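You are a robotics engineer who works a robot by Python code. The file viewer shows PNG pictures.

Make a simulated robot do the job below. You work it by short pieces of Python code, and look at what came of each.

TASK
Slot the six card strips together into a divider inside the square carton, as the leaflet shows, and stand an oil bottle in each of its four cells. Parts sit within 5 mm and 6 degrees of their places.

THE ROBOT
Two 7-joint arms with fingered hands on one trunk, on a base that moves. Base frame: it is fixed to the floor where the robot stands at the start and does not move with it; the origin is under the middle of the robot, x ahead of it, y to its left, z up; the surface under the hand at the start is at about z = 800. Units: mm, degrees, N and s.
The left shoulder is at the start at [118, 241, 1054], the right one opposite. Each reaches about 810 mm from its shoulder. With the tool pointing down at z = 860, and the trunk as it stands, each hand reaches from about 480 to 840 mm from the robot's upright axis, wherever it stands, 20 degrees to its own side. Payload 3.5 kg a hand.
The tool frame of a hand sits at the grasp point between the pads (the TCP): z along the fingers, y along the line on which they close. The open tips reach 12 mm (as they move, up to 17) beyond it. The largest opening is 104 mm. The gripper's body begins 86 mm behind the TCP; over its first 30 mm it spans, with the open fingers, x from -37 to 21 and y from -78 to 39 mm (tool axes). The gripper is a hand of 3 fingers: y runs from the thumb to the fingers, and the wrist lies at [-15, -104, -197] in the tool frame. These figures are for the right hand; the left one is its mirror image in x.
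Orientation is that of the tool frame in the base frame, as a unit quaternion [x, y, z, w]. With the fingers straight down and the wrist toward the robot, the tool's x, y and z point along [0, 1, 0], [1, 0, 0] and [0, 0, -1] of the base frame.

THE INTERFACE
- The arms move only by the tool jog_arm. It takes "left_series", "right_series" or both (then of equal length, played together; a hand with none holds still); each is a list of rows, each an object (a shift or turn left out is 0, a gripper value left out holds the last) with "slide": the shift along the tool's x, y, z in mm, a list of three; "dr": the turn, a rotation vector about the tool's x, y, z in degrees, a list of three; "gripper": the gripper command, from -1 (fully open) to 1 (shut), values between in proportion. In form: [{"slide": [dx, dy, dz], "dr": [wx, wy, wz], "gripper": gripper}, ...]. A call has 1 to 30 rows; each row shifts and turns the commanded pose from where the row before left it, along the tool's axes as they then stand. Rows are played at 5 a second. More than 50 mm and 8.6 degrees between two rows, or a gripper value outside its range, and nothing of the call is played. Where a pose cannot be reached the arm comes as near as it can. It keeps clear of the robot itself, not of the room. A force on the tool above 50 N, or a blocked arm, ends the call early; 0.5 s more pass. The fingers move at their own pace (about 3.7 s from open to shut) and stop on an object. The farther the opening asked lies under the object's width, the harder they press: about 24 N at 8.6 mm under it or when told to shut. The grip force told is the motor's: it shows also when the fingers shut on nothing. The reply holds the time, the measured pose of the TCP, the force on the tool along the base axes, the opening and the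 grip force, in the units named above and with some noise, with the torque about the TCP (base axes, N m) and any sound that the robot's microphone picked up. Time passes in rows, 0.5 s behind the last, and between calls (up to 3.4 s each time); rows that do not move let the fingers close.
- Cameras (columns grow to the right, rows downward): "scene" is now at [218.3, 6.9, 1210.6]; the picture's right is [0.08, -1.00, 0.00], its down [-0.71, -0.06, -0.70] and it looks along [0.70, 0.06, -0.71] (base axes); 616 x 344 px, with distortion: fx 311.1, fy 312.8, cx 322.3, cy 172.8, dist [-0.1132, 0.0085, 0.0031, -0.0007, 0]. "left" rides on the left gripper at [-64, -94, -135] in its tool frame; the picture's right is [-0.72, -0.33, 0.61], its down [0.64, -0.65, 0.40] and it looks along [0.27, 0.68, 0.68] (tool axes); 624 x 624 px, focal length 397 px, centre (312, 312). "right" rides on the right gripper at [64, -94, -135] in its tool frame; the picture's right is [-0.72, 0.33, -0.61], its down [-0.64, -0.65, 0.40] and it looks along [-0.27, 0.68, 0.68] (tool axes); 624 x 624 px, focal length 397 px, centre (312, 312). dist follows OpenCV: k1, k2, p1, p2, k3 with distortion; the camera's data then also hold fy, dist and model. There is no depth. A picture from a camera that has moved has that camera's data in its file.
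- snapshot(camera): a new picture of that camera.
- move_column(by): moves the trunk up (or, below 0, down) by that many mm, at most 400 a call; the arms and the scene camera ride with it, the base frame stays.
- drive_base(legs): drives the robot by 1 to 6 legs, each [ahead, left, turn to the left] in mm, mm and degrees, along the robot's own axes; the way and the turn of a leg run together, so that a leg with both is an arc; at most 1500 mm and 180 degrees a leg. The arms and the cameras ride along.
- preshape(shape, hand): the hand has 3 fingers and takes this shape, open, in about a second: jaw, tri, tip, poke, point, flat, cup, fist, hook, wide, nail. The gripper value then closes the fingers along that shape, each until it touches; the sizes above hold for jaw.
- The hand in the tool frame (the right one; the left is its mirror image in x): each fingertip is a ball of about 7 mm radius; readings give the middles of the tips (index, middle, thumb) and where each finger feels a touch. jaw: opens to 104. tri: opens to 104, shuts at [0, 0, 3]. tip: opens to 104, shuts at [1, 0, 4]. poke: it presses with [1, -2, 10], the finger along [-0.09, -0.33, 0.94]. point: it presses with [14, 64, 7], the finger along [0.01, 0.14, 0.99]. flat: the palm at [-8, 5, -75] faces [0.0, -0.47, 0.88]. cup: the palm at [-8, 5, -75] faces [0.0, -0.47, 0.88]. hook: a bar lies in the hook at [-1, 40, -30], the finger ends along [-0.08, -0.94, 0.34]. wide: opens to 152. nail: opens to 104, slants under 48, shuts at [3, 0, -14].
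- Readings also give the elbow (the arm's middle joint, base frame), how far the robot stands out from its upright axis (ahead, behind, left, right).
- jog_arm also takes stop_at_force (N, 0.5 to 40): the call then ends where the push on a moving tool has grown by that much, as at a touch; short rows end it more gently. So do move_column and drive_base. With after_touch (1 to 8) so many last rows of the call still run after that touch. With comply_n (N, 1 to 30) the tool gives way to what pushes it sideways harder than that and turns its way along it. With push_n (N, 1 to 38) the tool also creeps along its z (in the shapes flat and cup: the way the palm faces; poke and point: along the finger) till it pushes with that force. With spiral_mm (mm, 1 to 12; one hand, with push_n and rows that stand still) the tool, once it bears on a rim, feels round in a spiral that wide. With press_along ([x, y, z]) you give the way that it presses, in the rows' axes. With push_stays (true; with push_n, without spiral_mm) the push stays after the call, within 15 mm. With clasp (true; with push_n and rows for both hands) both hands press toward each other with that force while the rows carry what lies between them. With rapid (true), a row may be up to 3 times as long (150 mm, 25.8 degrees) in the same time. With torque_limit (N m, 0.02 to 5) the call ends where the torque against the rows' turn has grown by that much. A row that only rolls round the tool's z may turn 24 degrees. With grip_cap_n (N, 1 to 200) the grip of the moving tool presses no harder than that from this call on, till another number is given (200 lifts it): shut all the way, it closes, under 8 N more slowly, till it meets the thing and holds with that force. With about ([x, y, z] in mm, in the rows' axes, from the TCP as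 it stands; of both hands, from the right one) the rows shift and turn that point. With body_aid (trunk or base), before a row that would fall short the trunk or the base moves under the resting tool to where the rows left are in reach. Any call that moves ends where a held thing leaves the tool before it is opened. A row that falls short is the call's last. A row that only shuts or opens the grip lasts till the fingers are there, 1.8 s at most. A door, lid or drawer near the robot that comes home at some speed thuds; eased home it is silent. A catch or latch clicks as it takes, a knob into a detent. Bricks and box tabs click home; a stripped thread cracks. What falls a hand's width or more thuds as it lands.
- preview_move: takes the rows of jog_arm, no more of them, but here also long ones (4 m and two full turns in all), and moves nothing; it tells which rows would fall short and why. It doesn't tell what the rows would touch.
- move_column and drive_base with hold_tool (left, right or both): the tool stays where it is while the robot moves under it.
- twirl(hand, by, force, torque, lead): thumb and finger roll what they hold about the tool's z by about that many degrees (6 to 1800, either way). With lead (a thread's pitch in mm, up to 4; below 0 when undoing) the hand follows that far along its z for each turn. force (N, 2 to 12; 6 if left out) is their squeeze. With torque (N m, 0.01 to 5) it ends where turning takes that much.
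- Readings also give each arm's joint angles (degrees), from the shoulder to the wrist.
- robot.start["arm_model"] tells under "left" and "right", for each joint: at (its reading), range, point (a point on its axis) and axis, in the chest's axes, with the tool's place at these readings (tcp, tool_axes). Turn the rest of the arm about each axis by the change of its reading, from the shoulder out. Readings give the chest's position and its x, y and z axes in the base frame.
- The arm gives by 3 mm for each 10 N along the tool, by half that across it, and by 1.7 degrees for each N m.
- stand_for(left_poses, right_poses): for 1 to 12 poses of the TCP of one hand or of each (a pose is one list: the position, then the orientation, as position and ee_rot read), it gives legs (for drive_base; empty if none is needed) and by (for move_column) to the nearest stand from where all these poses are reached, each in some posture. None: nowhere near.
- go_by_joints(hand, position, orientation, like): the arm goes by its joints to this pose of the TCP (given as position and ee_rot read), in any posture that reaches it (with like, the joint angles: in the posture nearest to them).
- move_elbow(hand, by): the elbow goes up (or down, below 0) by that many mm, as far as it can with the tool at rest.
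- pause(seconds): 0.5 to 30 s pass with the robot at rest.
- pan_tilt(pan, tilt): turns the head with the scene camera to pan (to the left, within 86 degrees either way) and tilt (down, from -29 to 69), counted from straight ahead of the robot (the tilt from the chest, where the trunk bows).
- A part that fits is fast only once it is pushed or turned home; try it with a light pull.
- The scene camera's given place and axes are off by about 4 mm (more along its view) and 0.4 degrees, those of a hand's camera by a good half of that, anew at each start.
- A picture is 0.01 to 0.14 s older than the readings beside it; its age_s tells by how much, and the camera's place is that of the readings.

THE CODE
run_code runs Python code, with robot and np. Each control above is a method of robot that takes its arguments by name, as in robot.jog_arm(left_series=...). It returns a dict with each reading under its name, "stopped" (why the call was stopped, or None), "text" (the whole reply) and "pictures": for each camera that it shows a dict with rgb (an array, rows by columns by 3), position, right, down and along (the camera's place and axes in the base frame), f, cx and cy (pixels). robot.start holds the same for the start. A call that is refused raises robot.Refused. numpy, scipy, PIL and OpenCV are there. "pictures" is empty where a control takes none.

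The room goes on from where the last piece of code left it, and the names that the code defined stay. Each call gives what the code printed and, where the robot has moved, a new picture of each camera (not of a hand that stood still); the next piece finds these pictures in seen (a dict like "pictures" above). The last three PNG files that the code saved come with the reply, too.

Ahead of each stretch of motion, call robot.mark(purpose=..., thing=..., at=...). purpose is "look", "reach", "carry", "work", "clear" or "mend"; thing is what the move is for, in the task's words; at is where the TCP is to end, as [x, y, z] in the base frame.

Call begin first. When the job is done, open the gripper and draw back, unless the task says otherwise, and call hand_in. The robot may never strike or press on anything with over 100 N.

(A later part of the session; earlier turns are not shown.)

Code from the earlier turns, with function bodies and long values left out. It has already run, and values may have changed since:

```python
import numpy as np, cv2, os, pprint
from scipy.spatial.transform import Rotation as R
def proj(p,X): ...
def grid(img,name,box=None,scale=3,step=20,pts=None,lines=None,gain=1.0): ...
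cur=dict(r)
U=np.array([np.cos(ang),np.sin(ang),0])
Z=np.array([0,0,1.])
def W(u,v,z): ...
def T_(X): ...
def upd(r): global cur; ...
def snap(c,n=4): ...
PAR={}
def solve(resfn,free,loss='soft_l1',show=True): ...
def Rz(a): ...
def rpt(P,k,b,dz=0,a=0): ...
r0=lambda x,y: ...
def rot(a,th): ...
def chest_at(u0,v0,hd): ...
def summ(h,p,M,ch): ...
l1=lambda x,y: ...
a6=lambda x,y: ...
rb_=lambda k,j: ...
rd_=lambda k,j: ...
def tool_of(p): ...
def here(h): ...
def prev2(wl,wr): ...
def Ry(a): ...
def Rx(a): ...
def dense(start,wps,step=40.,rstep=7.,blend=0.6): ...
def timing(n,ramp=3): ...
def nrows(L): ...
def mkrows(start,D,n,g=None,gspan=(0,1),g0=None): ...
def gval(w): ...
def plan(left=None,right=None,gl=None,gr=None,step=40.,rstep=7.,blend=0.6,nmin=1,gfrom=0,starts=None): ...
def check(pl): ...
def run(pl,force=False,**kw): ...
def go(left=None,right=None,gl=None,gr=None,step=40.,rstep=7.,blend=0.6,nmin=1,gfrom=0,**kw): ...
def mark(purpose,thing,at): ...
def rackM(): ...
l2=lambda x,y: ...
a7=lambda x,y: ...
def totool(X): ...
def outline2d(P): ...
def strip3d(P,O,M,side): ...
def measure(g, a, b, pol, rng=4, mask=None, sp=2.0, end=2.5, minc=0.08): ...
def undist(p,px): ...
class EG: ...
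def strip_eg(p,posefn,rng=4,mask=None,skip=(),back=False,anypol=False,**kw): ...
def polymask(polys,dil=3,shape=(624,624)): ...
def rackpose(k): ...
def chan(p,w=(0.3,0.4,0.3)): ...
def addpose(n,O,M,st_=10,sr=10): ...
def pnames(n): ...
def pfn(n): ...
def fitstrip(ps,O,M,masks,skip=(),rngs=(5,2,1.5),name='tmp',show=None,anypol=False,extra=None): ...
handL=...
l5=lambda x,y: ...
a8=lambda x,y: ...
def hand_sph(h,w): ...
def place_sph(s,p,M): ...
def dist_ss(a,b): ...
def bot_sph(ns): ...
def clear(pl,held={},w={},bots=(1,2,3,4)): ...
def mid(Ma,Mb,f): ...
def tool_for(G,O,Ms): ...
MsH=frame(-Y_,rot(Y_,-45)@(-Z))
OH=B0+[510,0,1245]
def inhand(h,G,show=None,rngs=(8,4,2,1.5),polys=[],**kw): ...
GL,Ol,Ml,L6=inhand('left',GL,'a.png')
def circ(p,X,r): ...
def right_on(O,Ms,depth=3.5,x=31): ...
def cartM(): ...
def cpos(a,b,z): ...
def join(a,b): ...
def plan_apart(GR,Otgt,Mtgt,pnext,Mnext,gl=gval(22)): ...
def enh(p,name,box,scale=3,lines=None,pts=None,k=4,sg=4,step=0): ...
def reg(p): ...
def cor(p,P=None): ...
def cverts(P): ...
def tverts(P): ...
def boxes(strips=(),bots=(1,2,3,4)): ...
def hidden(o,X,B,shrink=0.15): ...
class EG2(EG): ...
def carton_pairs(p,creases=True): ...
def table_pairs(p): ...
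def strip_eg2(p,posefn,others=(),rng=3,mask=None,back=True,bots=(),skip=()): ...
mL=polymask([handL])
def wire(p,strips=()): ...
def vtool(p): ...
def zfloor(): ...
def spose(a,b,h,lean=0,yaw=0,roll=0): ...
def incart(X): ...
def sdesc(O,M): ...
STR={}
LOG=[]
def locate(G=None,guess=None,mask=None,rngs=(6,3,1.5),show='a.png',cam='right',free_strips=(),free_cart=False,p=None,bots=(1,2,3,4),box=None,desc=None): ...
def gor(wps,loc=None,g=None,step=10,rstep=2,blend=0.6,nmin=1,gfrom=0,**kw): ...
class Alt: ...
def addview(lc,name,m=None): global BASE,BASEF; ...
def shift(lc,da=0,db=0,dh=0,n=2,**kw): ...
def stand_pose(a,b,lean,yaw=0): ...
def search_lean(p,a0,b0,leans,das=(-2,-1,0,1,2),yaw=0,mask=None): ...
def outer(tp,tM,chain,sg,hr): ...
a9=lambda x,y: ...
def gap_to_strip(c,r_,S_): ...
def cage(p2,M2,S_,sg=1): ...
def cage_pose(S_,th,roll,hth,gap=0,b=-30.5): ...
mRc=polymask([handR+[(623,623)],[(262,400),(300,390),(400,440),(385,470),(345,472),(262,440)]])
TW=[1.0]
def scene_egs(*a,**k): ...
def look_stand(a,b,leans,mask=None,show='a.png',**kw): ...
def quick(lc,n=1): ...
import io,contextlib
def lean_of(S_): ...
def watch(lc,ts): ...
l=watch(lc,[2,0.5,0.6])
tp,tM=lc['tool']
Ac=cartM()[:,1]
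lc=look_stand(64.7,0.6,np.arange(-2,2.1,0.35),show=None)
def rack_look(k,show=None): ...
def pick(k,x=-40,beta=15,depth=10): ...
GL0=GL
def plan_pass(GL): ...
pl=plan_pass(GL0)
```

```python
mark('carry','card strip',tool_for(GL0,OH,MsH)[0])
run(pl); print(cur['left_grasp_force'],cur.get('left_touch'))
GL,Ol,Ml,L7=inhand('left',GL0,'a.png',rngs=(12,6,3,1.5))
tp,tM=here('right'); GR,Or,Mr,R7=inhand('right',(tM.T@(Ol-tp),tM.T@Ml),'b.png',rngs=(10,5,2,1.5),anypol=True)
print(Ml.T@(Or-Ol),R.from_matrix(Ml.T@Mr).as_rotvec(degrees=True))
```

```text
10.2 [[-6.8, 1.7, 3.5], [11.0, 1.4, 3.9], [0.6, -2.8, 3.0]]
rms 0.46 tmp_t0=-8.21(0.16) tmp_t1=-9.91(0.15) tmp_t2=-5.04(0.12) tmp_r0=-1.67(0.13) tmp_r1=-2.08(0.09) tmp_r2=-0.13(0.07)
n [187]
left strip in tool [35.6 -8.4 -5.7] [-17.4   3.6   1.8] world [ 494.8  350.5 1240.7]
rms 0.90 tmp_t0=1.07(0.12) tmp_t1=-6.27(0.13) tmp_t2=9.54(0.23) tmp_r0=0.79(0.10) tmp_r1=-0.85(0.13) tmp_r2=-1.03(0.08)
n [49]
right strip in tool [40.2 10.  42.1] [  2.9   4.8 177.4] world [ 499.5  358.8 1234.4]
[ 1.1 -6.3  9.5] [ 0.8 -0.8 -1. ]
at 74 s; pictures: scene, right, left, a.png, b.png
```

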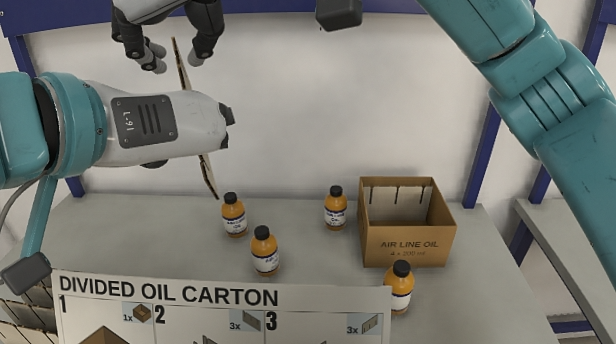

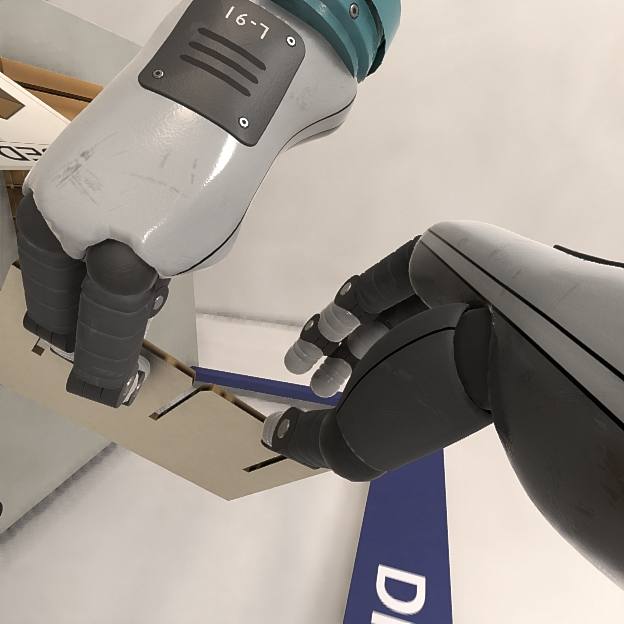

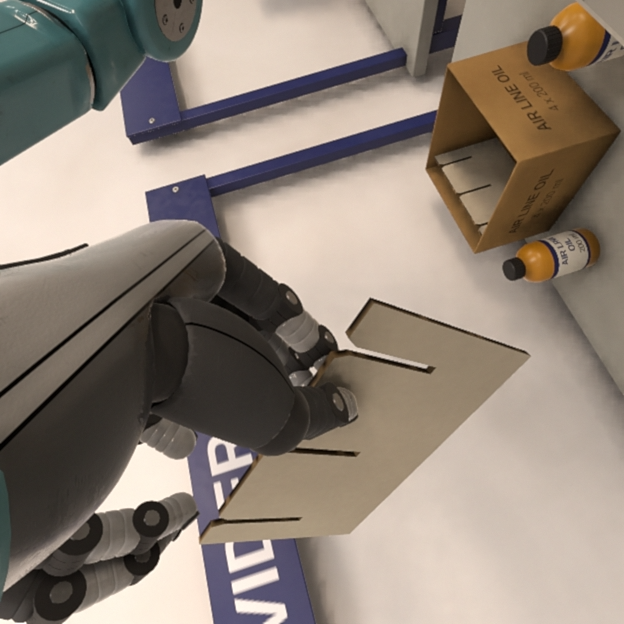

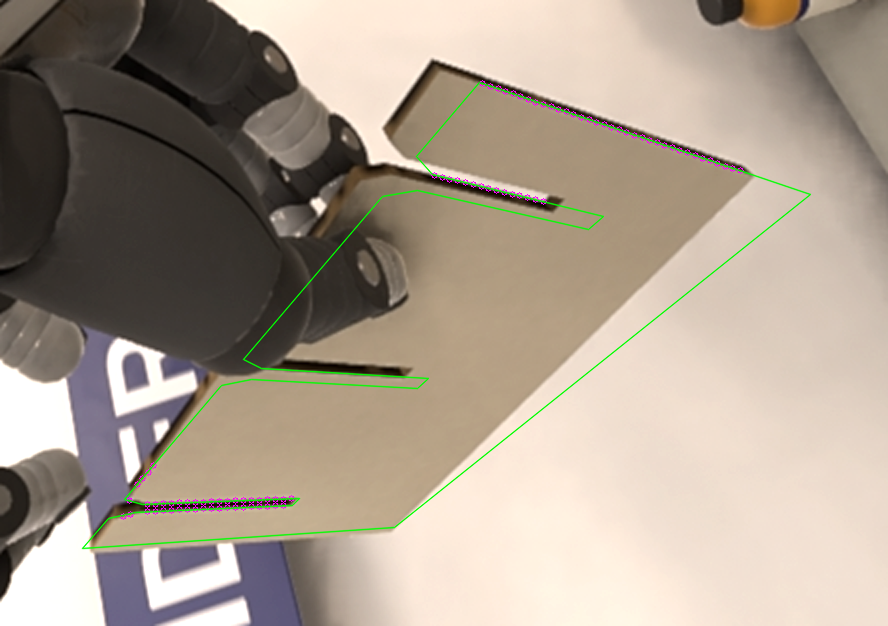

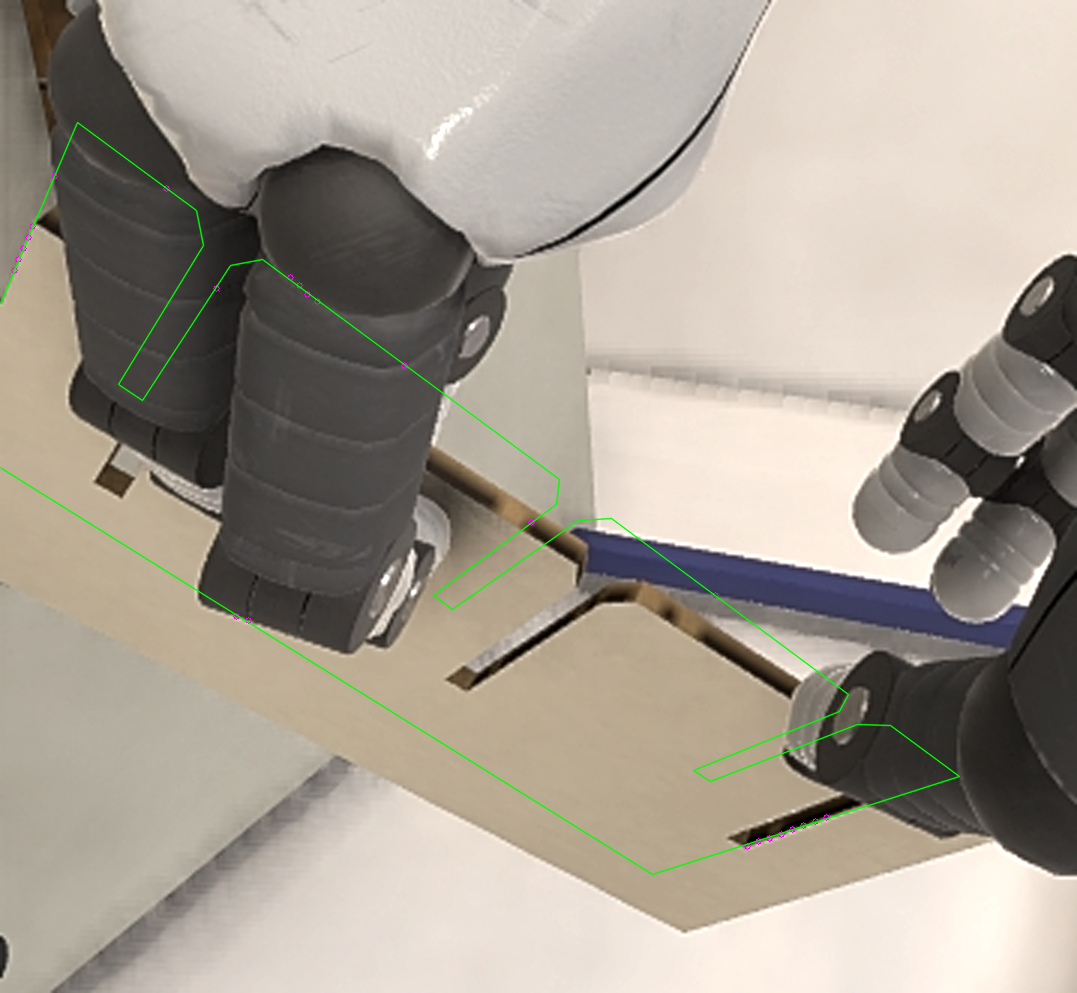

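```python
from scipy.ndimage import distance_transform_edt
def odt(p,mask,nb=12):
    img=cv2.GaussianBlur(p.get('rgbf',p['rgb']).astype(np.float32),(0,0),1.0)
    gx=cv2.Sobel(img,cv2.CV_32F,1,0);gy=cv2.Sobel(img,cv2.CV_32F,0,1); m=gx**2+gy**2; k=m.argmax(2)[...,None]
    gx=np.take_along_axis(gx,k,2)[...,0];gy=np.take_along_axis(gy,k,2)[...,0]
    e=(cv2.Canny(gx.astype(np.int16),gy.astype(np.int16),18,35,L2gradient=True)>0)&~mask; an=np.arctan2(gy,gx)%np.pi
    return np.stack([distance_transform_edt(~(e&(np.abs((an-i*np.pi/nb+np.pi/2)%np.pi-np.pi/2)<np.pi/nb))) for i in range(nb)]).astype(np.float32)
def coarse(p,O,M,mask,pivot,st_=(3,1.5,3),sr=(3,3,3),B=(),seed=0):
    D=odt(p,mask); q=cor(p); side=np.sign((q['position']-O)@M[:,1]); o=outline2d(PAR); pts=[];dirs=[]
    for i in range(len(o)):
        a,b=o[i],o[(i+1)%len(o)]; Ln=np.linalg.norm(b-a); n=max(2,int(Ln/6))
        for f in (np.arange(n)+.5)/n: pts.append(a+(b-a)*f);dirs.append((b-a)/Ln)
    pts=np.array(pts);dirs=np.array(dirs); X=np.c_[pts[:,0],np.full(len(pts),side*2),pts[:,1]];Dd=np.c_[dirs[:,0],np.zeros(len(pts)),dirs[:,1]]
    uv=proj(q,O+X@M.T); ok=(uv.min(1)>3)&(uv.max(1)<620); ok[ok]&=~mask[uv[ok,1].astype(int),uv[ok,0].astype(int)]; ok&=~hidden(q['position'],O+X@M.T,B); X=X[ok];Dd=Dd[ok]
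    pv=M.T@(pivot-O); rng_=np.random.default_rng(seed); sd=np.r_[st_,sr].astype(float)
    def score(Z_,cap):
        Rm=R.from_rotvec(Z_[:,3:],degrees=True).as_matrix(); Y=np.einsum('nij,kj->nki',Rm,X-pv)+pv+Z_[:,None,:3]; Y2=Y+np.einsum('nij,kj->nki',Rm,Dd)
        a=proj(q,O+Y.reshape(-1,3)@M.T);b=proj(q,O+Y2.reshape(-1,3)@M.T);d=b-a; bi=np.round((np.arctan2(d[:,0],-d[:,1])%np.pi)/(np.pi/12)).astype(int)%12
        a=np.clip(a.round().astype(int),0,623); return np.minimum(D[bi,a[:,1],a[:,0]],cap).reshape(len(Z_),-1).mean(1)/cap+0.002*((Z_/sd)**2).sum(1)
    Z_=rng_.normal(size=(8000,6))*sd
    for f,cap in((0.4,10),(0.25,7),(0.15,5),(0.08,4),(0.04,3),(0.02,3)):
        s_=score(Z_,cap); el=Z_[np.argsort(s_)[:40]]; Z_=np.vstack([el,np.repeat(el,60,0)+rng_.normal(size=(2400,6))*sd*f])
    s_=score(Z_,3); z=Z_[s_.argmin()]; Rm=R.from_rotvec(z[3:],degrees=True).as_matrix(); print('coarse',z,'score %.2f'%s_.min())
    return O+M@(pv+z[:3]-Rm@pv),M@Rm
def hand_sph(h,w):
    yo=7+w/2; s=[]
    for x,e in((6,0),(-11,1)): s+=[(x,yo,4,7),(x,yo+11+6*e,-6+2*e,7.5),(x,yo*0.87+17+9*e,-18,8),(x,yo*0.7+23+12*e,-31,9),(x,yo*0.4+26+6*e,-50,11),(x,28,-70,14)]
    s+=[(0,-yo,3,7.5),(0,-yo-9,-14,9),(0,-yo*0.8-18,-31,11),(0,-yo*0.6-28,-48,14),(0,-yo*0.3-33,-66,19),(0,-35,-85,22),(-8,5,-90,30),(-8,-25,-110,32),(-12,-60,-140,42),(-15,-104,-197,55),(66,-102,-143,27),(35,-85,-150,15)]
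    s=np.array(s,float)
    if h=='left': s[:,0]*=-1
    return s
def other_mask(p):
    h='left' if p['cam']=='right' else 'right'; m=np.zeros((624,624),np.uint8); q=cor(p)
    for s_ in place_sph(hand_sph(h,max(4,cur[h+'_grip_width'])),*here(h)):
        d=s_[:3]-q['position']
        if d@q['along']>max(40,0.6*np.linalg.norm(d)): cv2.fillPoly(m,[circ(p,s_[:3],s_[3]*1.15).round().astype(np.int32)],1)
    return m>0
def inhand(h,G,show=None,held=True,**kw):
    p=snap(h); tp,tM=tool_of(p); m=(mL if h=='left' else mRc)|other_mask(p); O,M=tp+tM@G[0],tM@G[1]
    O,M=coarse(p,O,M,m,tp if held else O+M@[0,0,40],**(kw or ({} if held else dict(st_=(2.5,2.5,2.5),sr=(1,1,1)))))
    addpose('tmp',O,M)
    for rg in(3,1.5):
        e=strip_eg2(p,pfn('tmp'),(),rg,m,back=rg<2); solve(e.res,pnames('tmp'),loss='cauchy',show=False)
    e.prune(0.8); solve(e.res,pnames('tmp'),show=False); O,M=pfn('tmp')(PAR)
    G=(tM.T@(O-tp),tM.T@M); print(h,'n',len(e.px),'rms %.2f'%(np.std(e.res(PAR))*e.sig),'strip in tool',G[0],R.from_matrix(G[1]).as_euler('YXZ',degrees=True),'TCP in strip',M.T@(tp-O))
    if show:
        q=cor(p); uv=proj(q,strip3d(PAR,O,M,np.sign((q['position']-O)@M[:,1]))); lo=np.maximum(uv.min(0)-40,0).astype(int);hi=np.minimum(uv.max(0)+40,624).astype(int)
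        grid(p['rgb'],show,(*lo,*hi),2,0,lines=[np.vstack([uv,uv[:1]])],gain=1.2)
    return G,O,M,p
def both_look(GL,show=True):
    GL,Ol,Ml,_=inhand('left',GL,'a.png' if show else None); tp,tM=here('right'); GR,Or,Mr,_=inhand('right',(tM.T@(Ol-tp),tM.T@Ml),'b.png' if show else None,held=False)
    d=Ml.T@(Or-Ol); a=R.from_matrix(Ml.T@Mr).as_rotvec(degrees=True); print('left vs right',d,a); assert np.linalg.norm(d)<7 and np.linalg.norm(a)<1.5
    return GL,GR,Or,Mr
GL,GR,Or,Mr=both_look(GL0)
```

```text
coarse [-0.3  1.8 -1.5 -1.6 -2.  -4.4] score 0.08
left n 413 rms 0.25 strip in tool [41.3 -0.5  1.7] [-17.3   3.5  -2.3] TCP in strip [-40.   -0.5  10.7]
coarse [ 1.7  0.2 -1.8  0.2 -0.  -0.1] score 0.12
right n 231 rms 0.15 strip in tool [31.  -3.4 34.9] [  1.8   5.5 174.1] TCP in strip [ 29.8   3.1 -36.1]
left vs right [ 1.6  0.3 -1.4] [ 0.1  0.1 -0.1]
at 74 s; pictures: a.png, b.png
```

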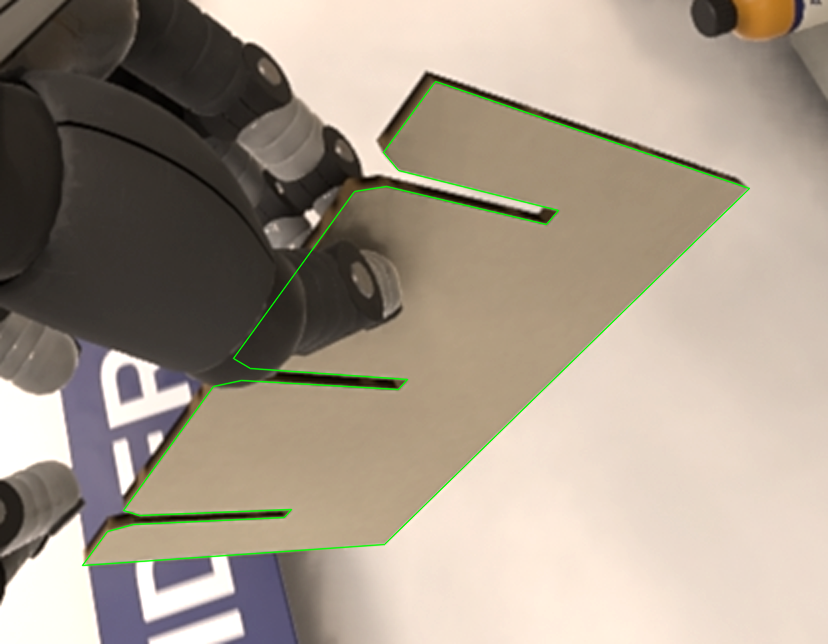

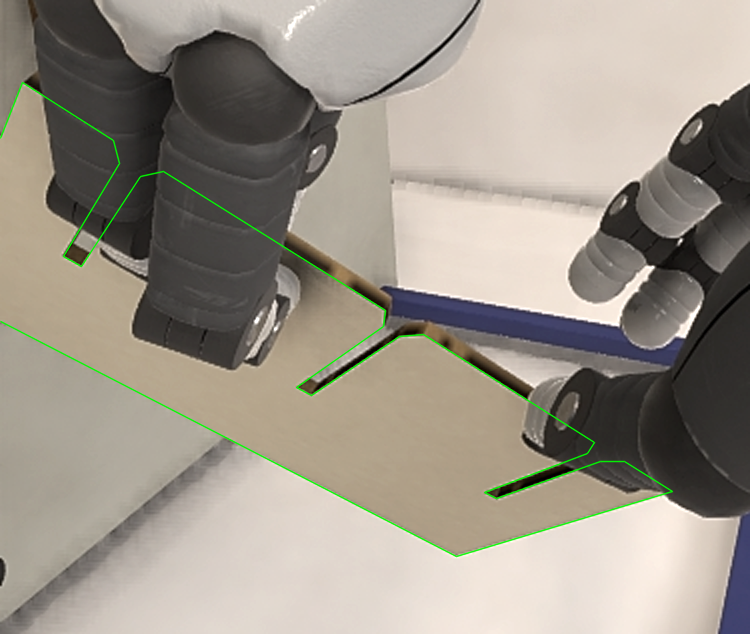

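```python
def right_on(O,Ms,depth=3.5,x=31): return O+Ms@[x,-0.4,depth],Ms@Rz(180)@(Rx(4)@Rz(-1.5)).T
def take(Or,Mr,on=right_on):
    pR,MR=on(Or,Mr); mark('reach','card strip',pR)
    go(right=[(pR-MR[:,2]*16,MR),(pR,MR)],gr=gval(13),step=9,rstep=2,gfrom=0.4)
    tp,tM=here('right'); GR,Or,Mr,_=inhand('right',(tM.T@(Or-tp),tM.T@Mr),held=False)
    pR,MR=on(Or,Mr); d=tM.T@(pR-tp); print('trim',d); assert np.linalg.norm(d)<5
    upd(robot.jog_arm(right_series=[{'slide':[float(v) for v in d*0.7],'gripper':1},{'gripper':1}],grip_cap_n=10))
    print(cur['right_grasp_force'],cur.get('right_touch'),cur['right_contact_force'])
    GR,Or,Mr,_=inhand('right',GR,st_=(2,1.5,2),sr=(1,1,1))
    assert cur['right_grasp_force']>6 and len(cur.get('right_touch',[]))>=3
    return GR,Or,Mr
GR,Or,Mr=take(Or,Mr)
GR=(GR[0],GR[1]@Rz(180))
pg=rpt(PAR,2,-40,-10)+U*-2; ML=rackM()@Ry(15)
def plan_apart(GR,Otgt,Mtgt,pnext,Mnext,gl=gval(18)):
    pl0,Ml0=here('left'); pr0,Mr0=here('right'); pR,MR=tool_for(GR,Otgt,Mtgt)
    pb=pl0-Ml0[:,2]*48
    o=plan(left=[(pl0,Ml0)],right=[(pr0,Mr0)],gl=gl,nmin=2)
    a=plan(left=[(pb,Ml0)],right=[(pr0,Mr0)],gl=gl,step=17)
    un=T_(pnext)[0]
    b=plan(left=[(W(420,560,1225),mid(Ml0,Mnext,0.5)),(W(un,680,1150),mid(Ml0,Mnext,0.95)),(pnext,Mnext)],right=[(pR+Z*70+U*10,mid(Mr0,MR,0.85)),(pR,MR)],blend=1.2,starts={'left':(pb,Ml0),'right':(pr0,Mr0)})
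    return join(join(o,a),b)
pl=plan_apart(GR,*spose(-65,0,135,lean=6),pg+Z*40,ML); clear(pl,{'right':GR},{'left':18,'right':4}); print(check(pl))
```

```text
coarse [-0.3 -1.6  0.6  0.1 -0.  -0.1] score 0.18
right n 271 rms 0.12 strip in tool [30.3 -0.4 -1.9] [  0.1   3.8 178.7] TCP in strip [30.3  0.1  1.8]
trim [-0.6  0.4  1.8]
10.0 [[6.0, 1.2, 4.1], [-11.1, 0.6, 4.0], [-0.3, -2.4, 3.4]] [0.8, 0.0, -0.1]
coarse [ 0.1  0.1 -1.3 -0.  -0.3  0.3] score 0.16
right n 267 rms 0.10 strip in tool [30.3 -0.3 -3.1] [  0.5   3.8 179.2] TCP in strip [30.3 -0.1  2.8]
27 rows {'left-leaf': (67, 26), 'rightobj-carton': (12, 26), 'left-right': (38, 0), 'left-rightobj': (6, 0)}
(True, ['every row is in reach'])
at 77 s; pictures: scene, right
```

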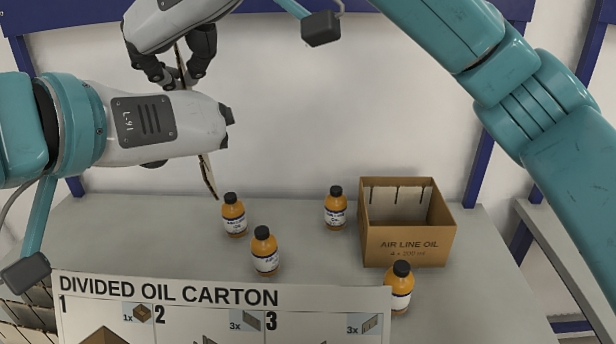

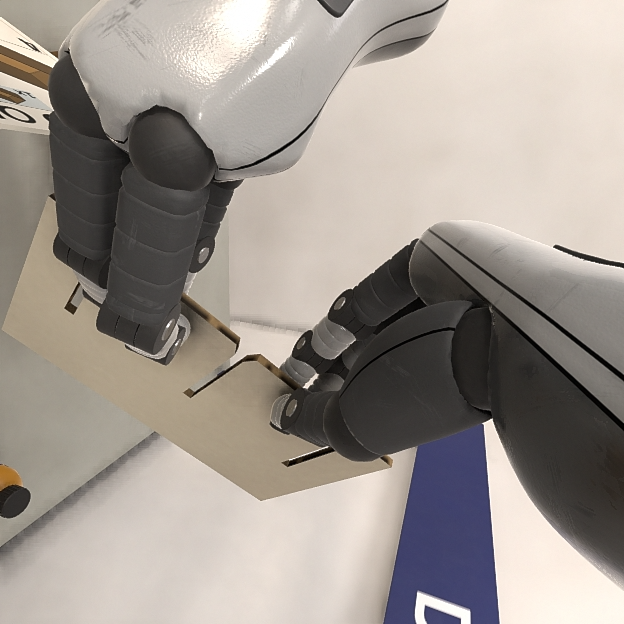

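```python
pl=plan_apart(GR,*spose(-65,0,138,lean=6),pg+Z*40,ML)
mark('carry','card strip',cpos(-65,-31,910))
run(pl); print(cur['right_grasp_force'],cur.get('right_touch'),cur['right_joint angles'])
GR,Or,Mr,p=inhand('right',GR)
TW[0]=0.5
lc=locate(GR,p=p,rngs=(4,3,1.5),box=(0,0,624,624))
```

```text
10.4 [[6.0, 0.5, 3.2], [-10.4, 0.5, 3.5], [-0.7, -3.0, 3.1]] [85.9, 61.1, -58.7, 95.0, 58.3, -88.3, 47.6]
coarse [-0.1  0.3 -0.4  0.9 -0.5  1.1] score 0.03
right n 448 rms 0.10 strip in tool [30.2  0.7 -3.2] [0.  4.8 0.3] TCP in strip [-30.2  -0.3   3.2]
fit [(273, 0.25), (77, 0.36), (448, 0.1), (143, 0.23)] nuis [-1.01, 1.14, -0.64, 0.14, -0.06, -0.01] cart [762.6, 19.1, 0.84]
held foot a=-66.86 b=1.70 h=137.07 | top a=-53.04 b=2.74 h=246.56 | yaw=0.91 lean=7.18 roll=-0.65
TCP [-54.2, -27.52, 243.79]
in tool [30.2  0.7 -3.2] [0.  4.8 0.3]
at 84 s; pictures: scene, right, left, a.png
```

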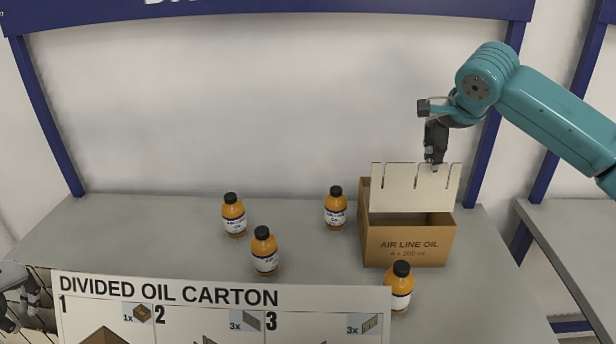

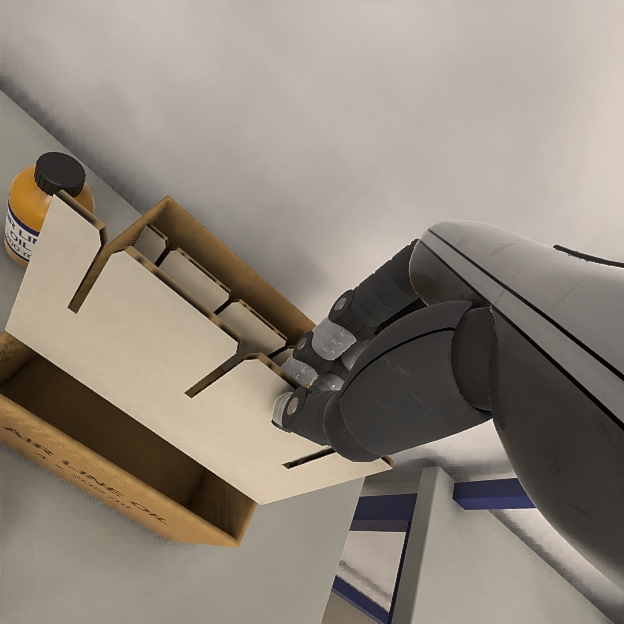

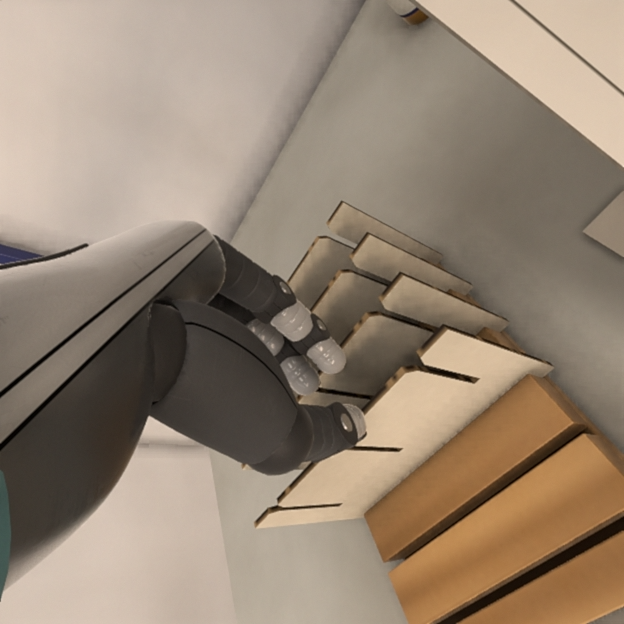

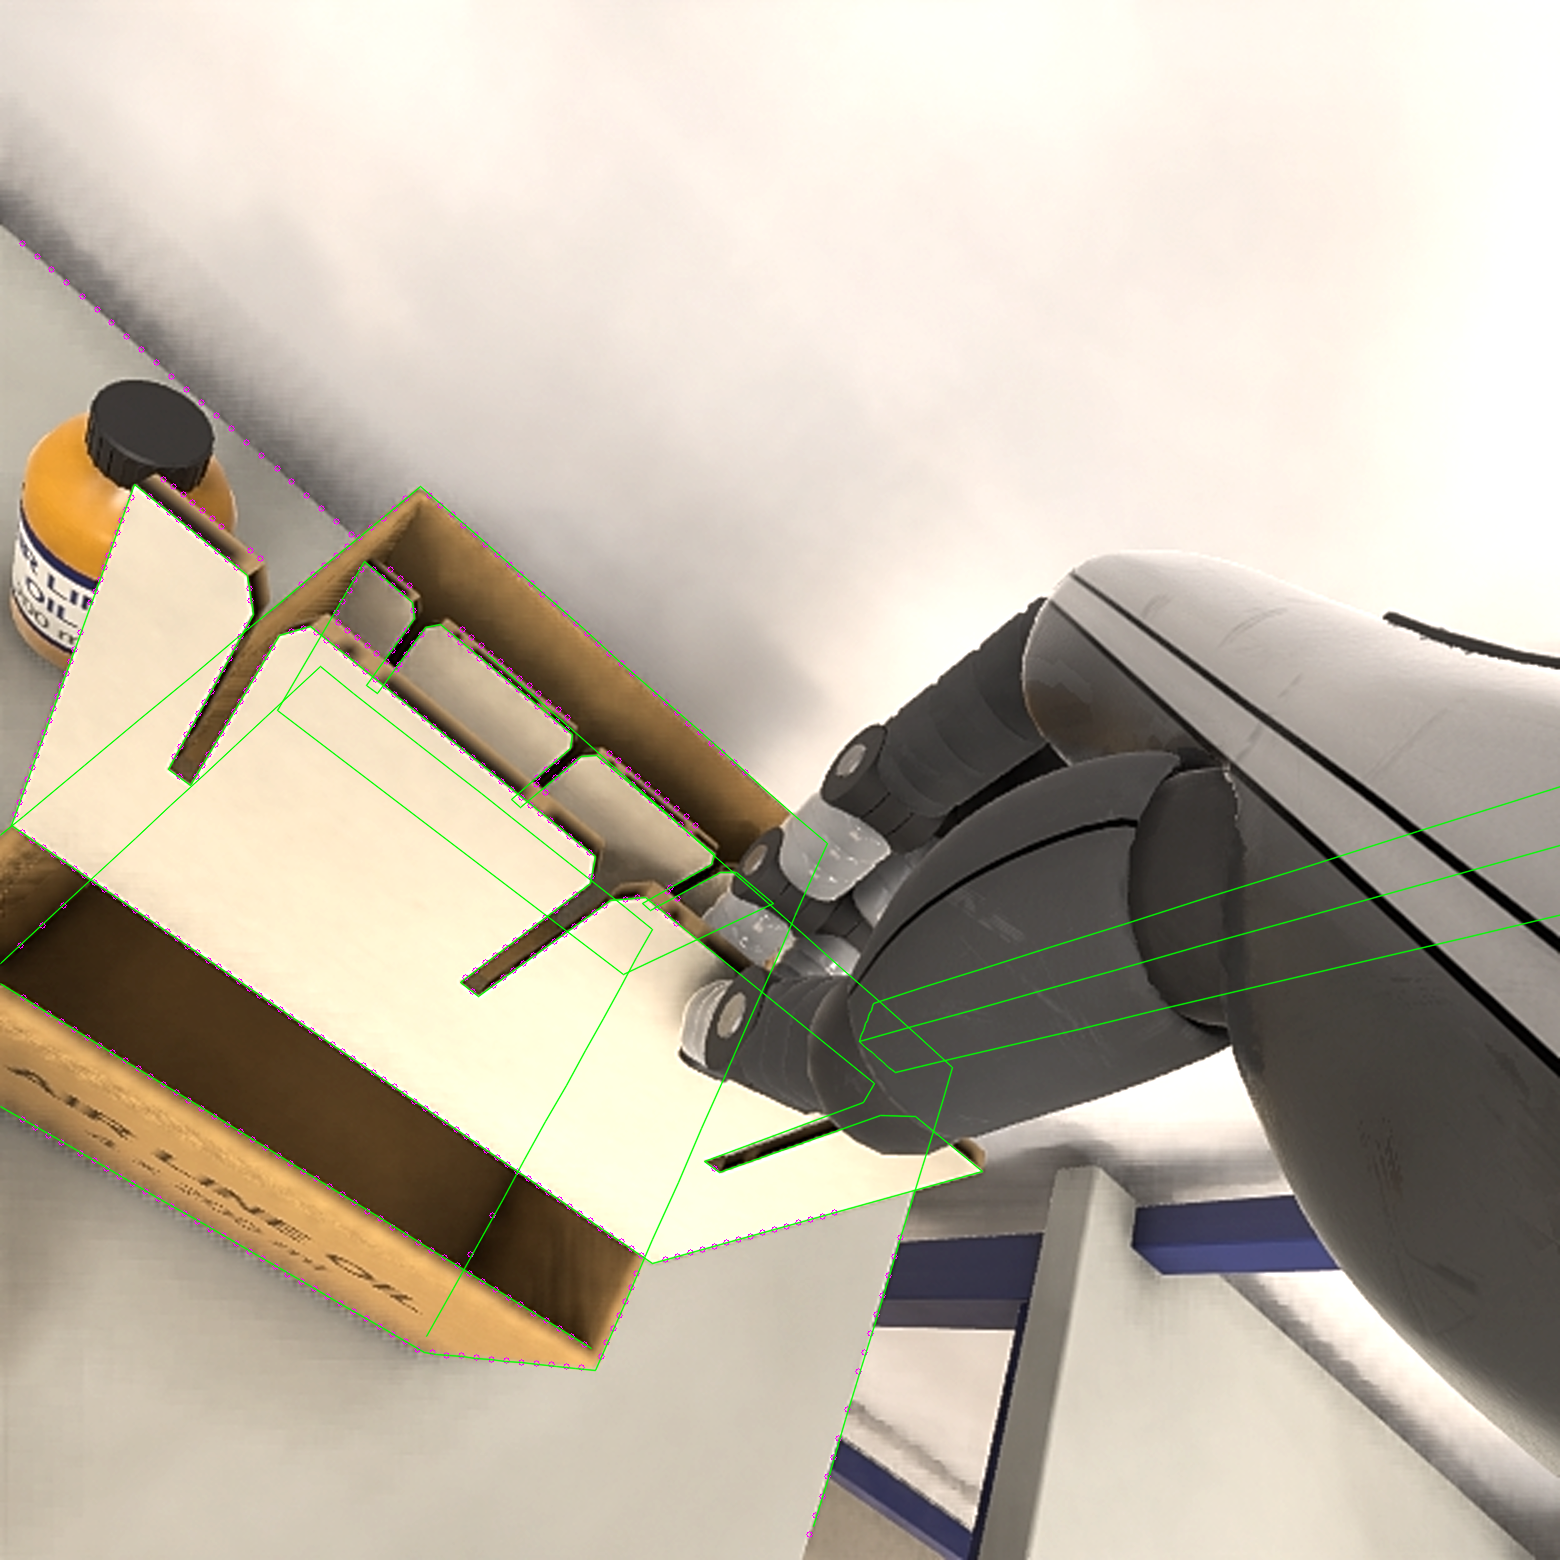

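```python
GR=lc['G']; TW[0]=0.2
gor([tool_for(GR,*spose(-50,0.3,126,lean=2,yaw=-12)),tool_for(GR,*spose(-50,0.3,14,lean=2,yaw=-12))],lc,step=6,rstep=2.5,blend=0.4,stop_at_force=3)
lc=locate(GR,box=(0,0,624,624),free_strips=('far',)); print(cur['right_contact_force'])
```

```text
fit [(468, 0.18), (80, 0.42), (356, 0.13), (221, 0.08)] nuis [-0.1, 1.08, -0.03, -0.05, 0.1, -0.15] cart [762.6, 19.1, 0.84]
held foot a=-50.18 b=0.16 h=14.28 | top a=-46.15 b=1.19 h=124.57 | yaw=-11.55 lean=2.16 roll=-0.11
far foot a=65.28 b=0.06 h=0.02 | top a=65.24 b=0.51 h=110.38 | yaw=-0.08 lean=-0.02 roll=-0.23
TCP [-40.51, -28.55, 121.33]
in tool [30.3  0.8 -3.2] [-0.1  5.   0.5]
[-0.2, 0.4, -0.3]
at 90 s; pictures: scene, right, a.png
```

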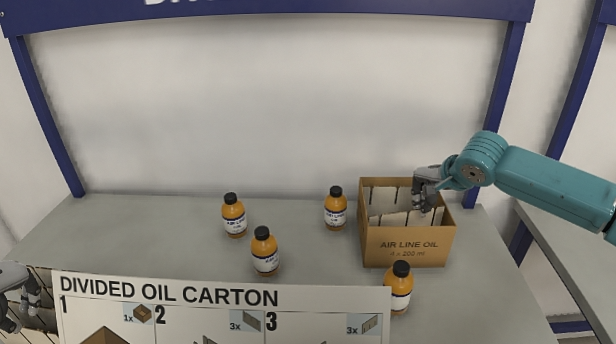

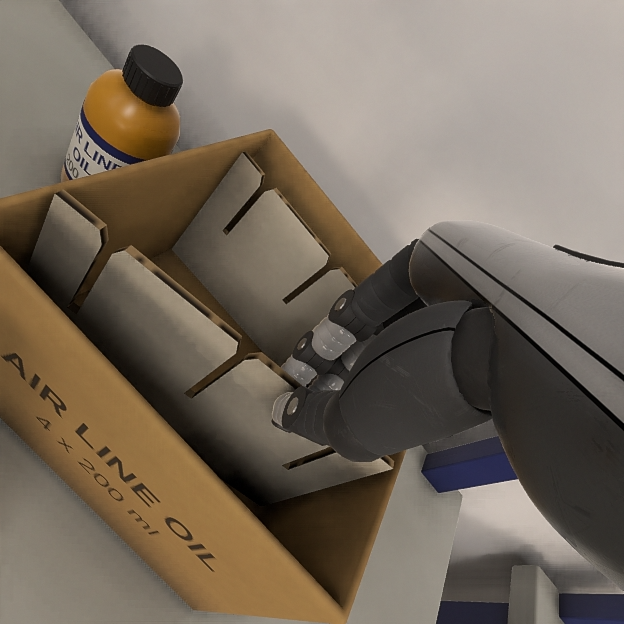

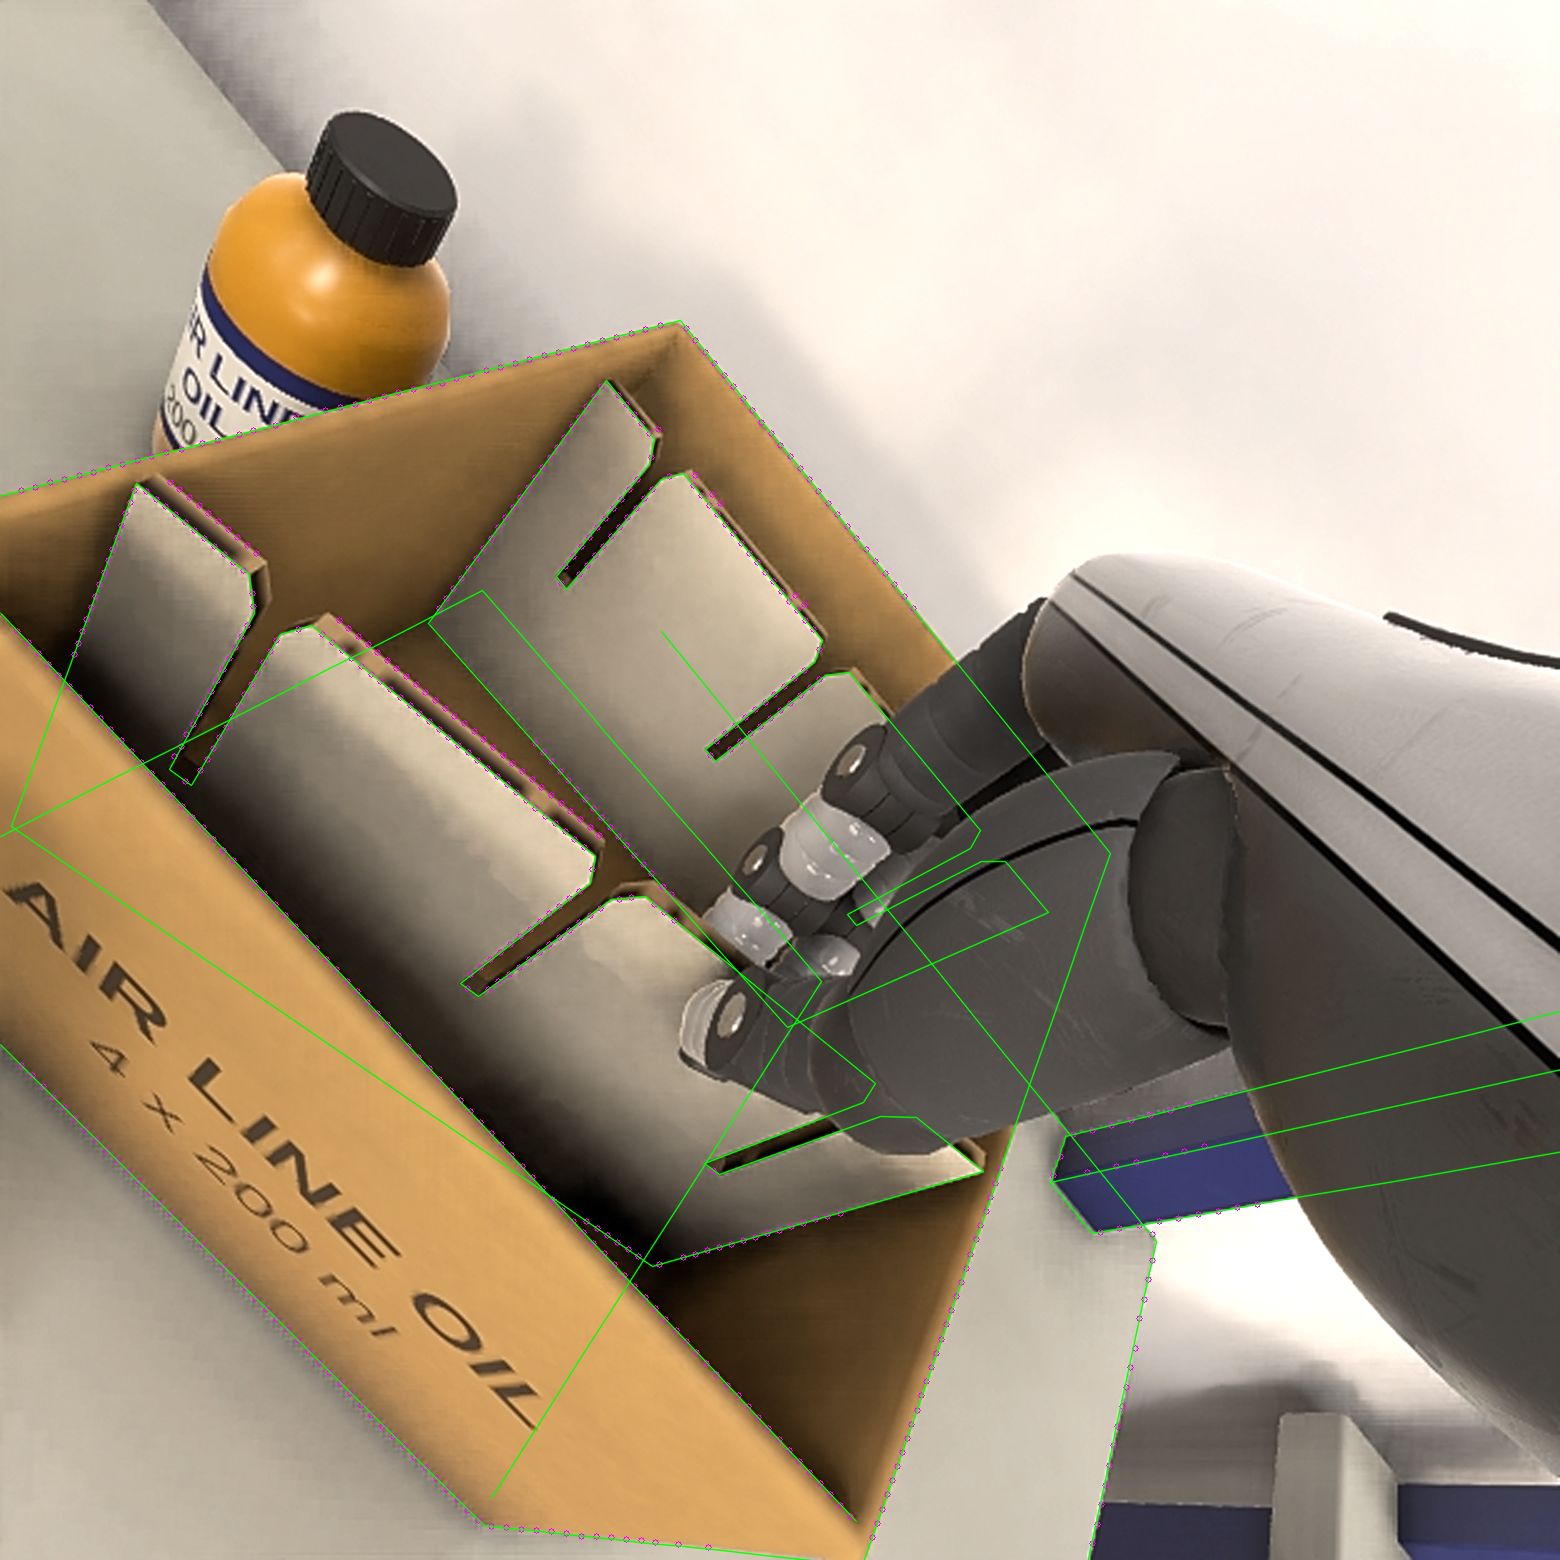

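```python
GR=lc['G']
gor([tool_for(GR,*spose(-55,0,8,lean=2.5,yaw=-1)),tool_for(GR,*spose(-64.9,0.1,3,lean=6))],lc,step=3,rstep=1.5,blend=0.6,stop_at_force=3)
lc=locate(GR,show=None,free_strips=('far',)); 
def byG(lc,G): tp,tM=lc['tool']; S_=(tp+tM@G[0],tM@G[1]); print('by grip',sdesc(*S_)); return S_
_=byG(lc,GR); print(cage(*lc['tool'],lc['S'],-1))
```

```text
fit [(485, 0.21), (46, 0.34), (304, 0.15), (265, 0.08)] nuis [-1.19, -0.16, 0.79, -0.03, 0.08, -0.11] cart [762.6, 19.1, 0.84]
held foot a=-64.60 b=0.23 h=2.54 | top a=-53.37 b=0.33 h=112.33 | yaw=0.30 lean=5.84 roll=-0.08
far foot a=65.34 b=-0.00 h=0.01 | top a=65.28 b=0.43 h=110.37 | yaw=-0.07 lean=-0.03 roll=-0.22
TCP [-54.05, -30.09, 109.12]
in tool [30.4  1.1 -3.1] [-0.1  4.8  1.2]
by grip foot a=-65.34 b=0.17 h=2.66 | top a=-53.61 b=0.17 h=112.40 | yaw=-0.40 lean=6.10 roll=0.04
gaps th 2.1 ix 1.7 md 2.3 h th 106.3 ix 104.9 md 105.2 wall 8.0 body 23
at 93 s; pictures: scene, right
```

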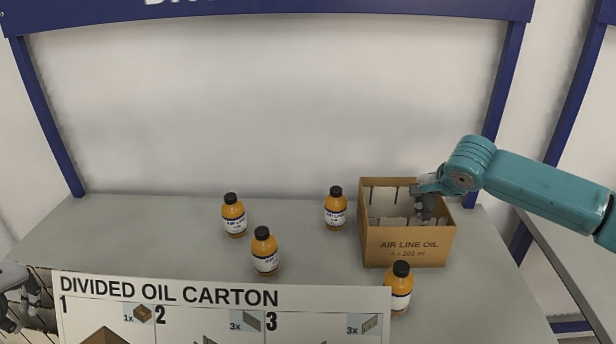

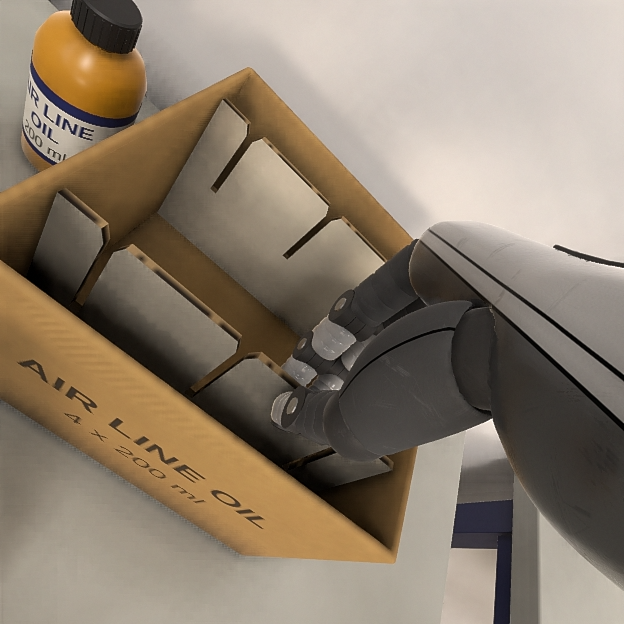

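```python
GR=lc['G']
gor([tool_for(GR,*spose(-64.7,0.25,-0.2,lean=5.84))],lc,step=1.5)
lc=locate(GR,show=None); _=byG(lc,GR)
```

```text
fit [(487, 0.26), (37, 0.44), (314, 0.15), (309, 0.15)] nuis [-0.07, 0.17, 0.13, -0.05, -0.16, -0.12] cart [762.6, 19.1, 0.84]
held foot a=-64.30 b=-1.10 h=0.31 | top a=-51.83 b=-0.89 h=109.97 | yaw=0.31 lean=6.49 roll=-0.14
TCP [-52.58, -31.31, 106.7]
in tool [30.4  1.2 -3.2] [-0.2  5.4  1.2]
by grip foot a=-63.19 b=-0.86 h=0.17 | top a=-51.92 b=-0.90 h=109.95 | yaw=0.25 lean=5.86 roll=-0.00
at 94 s; pictures: scene
```

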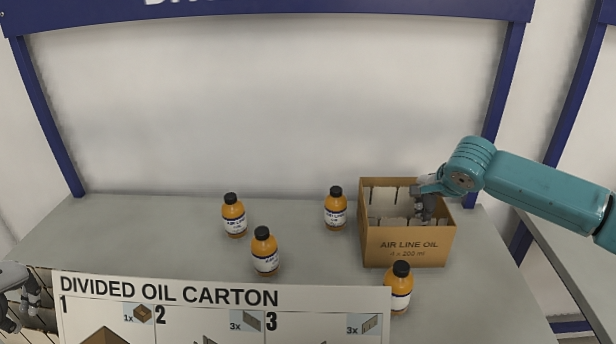

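```python
shift(lc,-1.3,1.3,0)
lc=locate(lc['G'],show=None); _=byG(lc,GR)
for l in LOG[-4:]:
    s_=l['p']['st']; print(s_['right_joint angles'],incart(s_['right_position']),incart(tool_of(l['p'])[0]),incart(l['tool'][0]),s_['chest position'])
```

```text
fit [(485, 0.25), (37, 0.39), (303, 0.15), (300, 0.14)] nuis [0.44, 1.09, 0.15, -0.01, -0.02, 0.01] cart [762.6, 19.1, 0.84]
held foot a=-64.62 b=0.81 h=0.29 | top a=-53.00 b=1.01 h=110.03 | yaw=0.30 lean=6.04 roll=-0.13
TCP [-53.7, -29.39, 106.83]
in tool [30.4  1.1 -3.1] [-0.2  5.   1.2]
by grip foot a=-64.34 b=1.03 h=0.29 | top a=-53.04 b=1.02 h=110.07 | yaw=0.26 lean=5.88 roll=-0.02
[68.8, 65.8, -62.3, 95.0, 53.3, -59.0, 41.4] [-40.9 -26.8 121.5] [-40.  -27.4 121.7] [-40.5 -28.5 121.3] [138.6, 138.8, 1181.3]
[68.2, 63.6, -62.1, 96.5, 48.9, -68.5, 54.1] [-52.2 -29.1 109. ] [-54.3 -30.6 110.2] [-54.  -30.1 109.1] [138.6, 138.8, 1181.3]
[67.9, 63.5, -62.1, 96.0, 48.8, -68.1, 53.9] [-52.5 -30.9 106.1] [-52.2 -31.4 107.2] [-52.6 -31.3 106.7] [138.6, 138.9, 1181.3]
[67.9, 63.4, -62.1, 96.3, 48.6, -68.4, 54.2] [-54.2 -28.3 107.4] [-53.2 -28.4 107.1] [-53.7 -29.4 106.8] [138.6, 138.8, 1181.3]
at 95 s; pictures: scene
```

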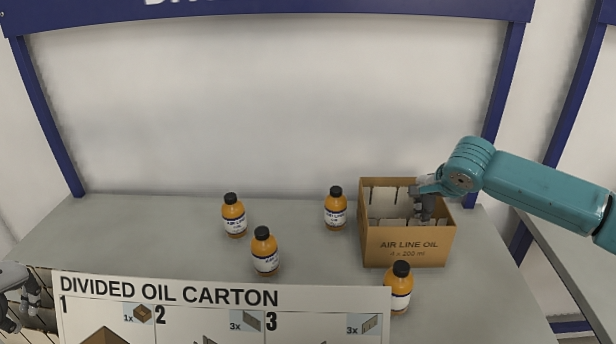

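```python
upd(robot.jog_arm(right_series=[{'gripper':gval(9)}]))
print(cur['right_grip_width'],cur['right_fingertips'],cur.get('right_touch'))
TH=np.array([0,-12.7,3]); IX=np.array([6,10.7,4]); MD=np.array([-10.7,11,3.7])
MIDF=[(MD,6.8),([-11,26,-3.5],7.3),([-11,41,-27],8)]; IDXF=[(IX,6.5),([6,21.8,-6],7),([6,32,-29.4],8)]; THF=[(TH,8),([0,-21,-15],8.6),([0,-38,-48],12)]
lc=look_stand(-64.6,0.9,np.arange(5,9,0.3),show=None,free_cart=True)
def cage_pose_n(S_,th,hf,gap=0,b=-30.4):
    M2=cartM()@Rz(-0.5)@Rx(th); c=S_[0]+S_[1]@[b,8.5+gap,PAR['sH']-hf]; return c-M2@[0,10.85,3.85],M2
for th,hf in[(12,104),(16,103),(20,102),(24,101)]:
    up=stand_pose(-64.6,0.9,0); print(th,hf,cage(*cage_pose_n(up,th,hf,2.2),up,-1))
grid(lc['p']['rgb'],'b.png',(250,270,390,470),6,10,gain=1.8)
```

```text
7.4 [[5.3, 11.8, 3.6], [-10.7, 10.6, 4.6], [-0.5, -13.2, 3.0]] None
fit [(495, 0.22), (41, 0.33), (277, 0.09)] nuis [-0.07, 0.97, -0.14, -0.07, 0.07, 0.1] cart [762.26, 19.29, 0.74]
TCP [-53.56, -29.17, 106.83]
[(311, -64.6, np.float64(7.999999999999998)), (310, -65.6, np.float64(8.599999999999998)), (307, -64.6, np.float64(8.299999999999997))]
fit [(489, 0.22), (43, 0.36), (307, 0.16), (295, 0.09)] nuis [-0.11, 0.94, -0.16, -0.07, 0.08, 0.1] cart [762.24, 19.31, 0.72]
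held foot a=-64.75 b=0.87 h=0.40 | top a=-49.46 b=1.15 h=109.69 | yaw=0.44 lean=7.96 roll=-0.21
TCP [-53.56, -29.17, 106.83]
in tool [30.3  4.5 -2.8] [-0.2  6.9  1.3]
gaps th 5.7 ix -1.0 md -0.3 h th 104.1 ix 102.7 md 102.9 wall 6.8 body 21
12 104 gaps th 2.2 ix 2.0 md 2.5 h th 109.7 ix 103.9 md 104.1 wall 2.0 body 29
16 103 gaps th 1.7 ix 2.0 md 2.5 h th 110.3 ix 102.9 md 103.1 wall 3.4 body 31
20 102 gaps th 1.2 ix 2.0 md 2.5 h th 110.9 ix 101.9 md 102.1 wall 4.8 body 33
24 101 gaps th 0.5 ix 1.9 md 2.5 h th 111.4 ix 100.9 md 101.1 wall 6.2 body 35
at 96 s; pictures: scene, right, b.png
```

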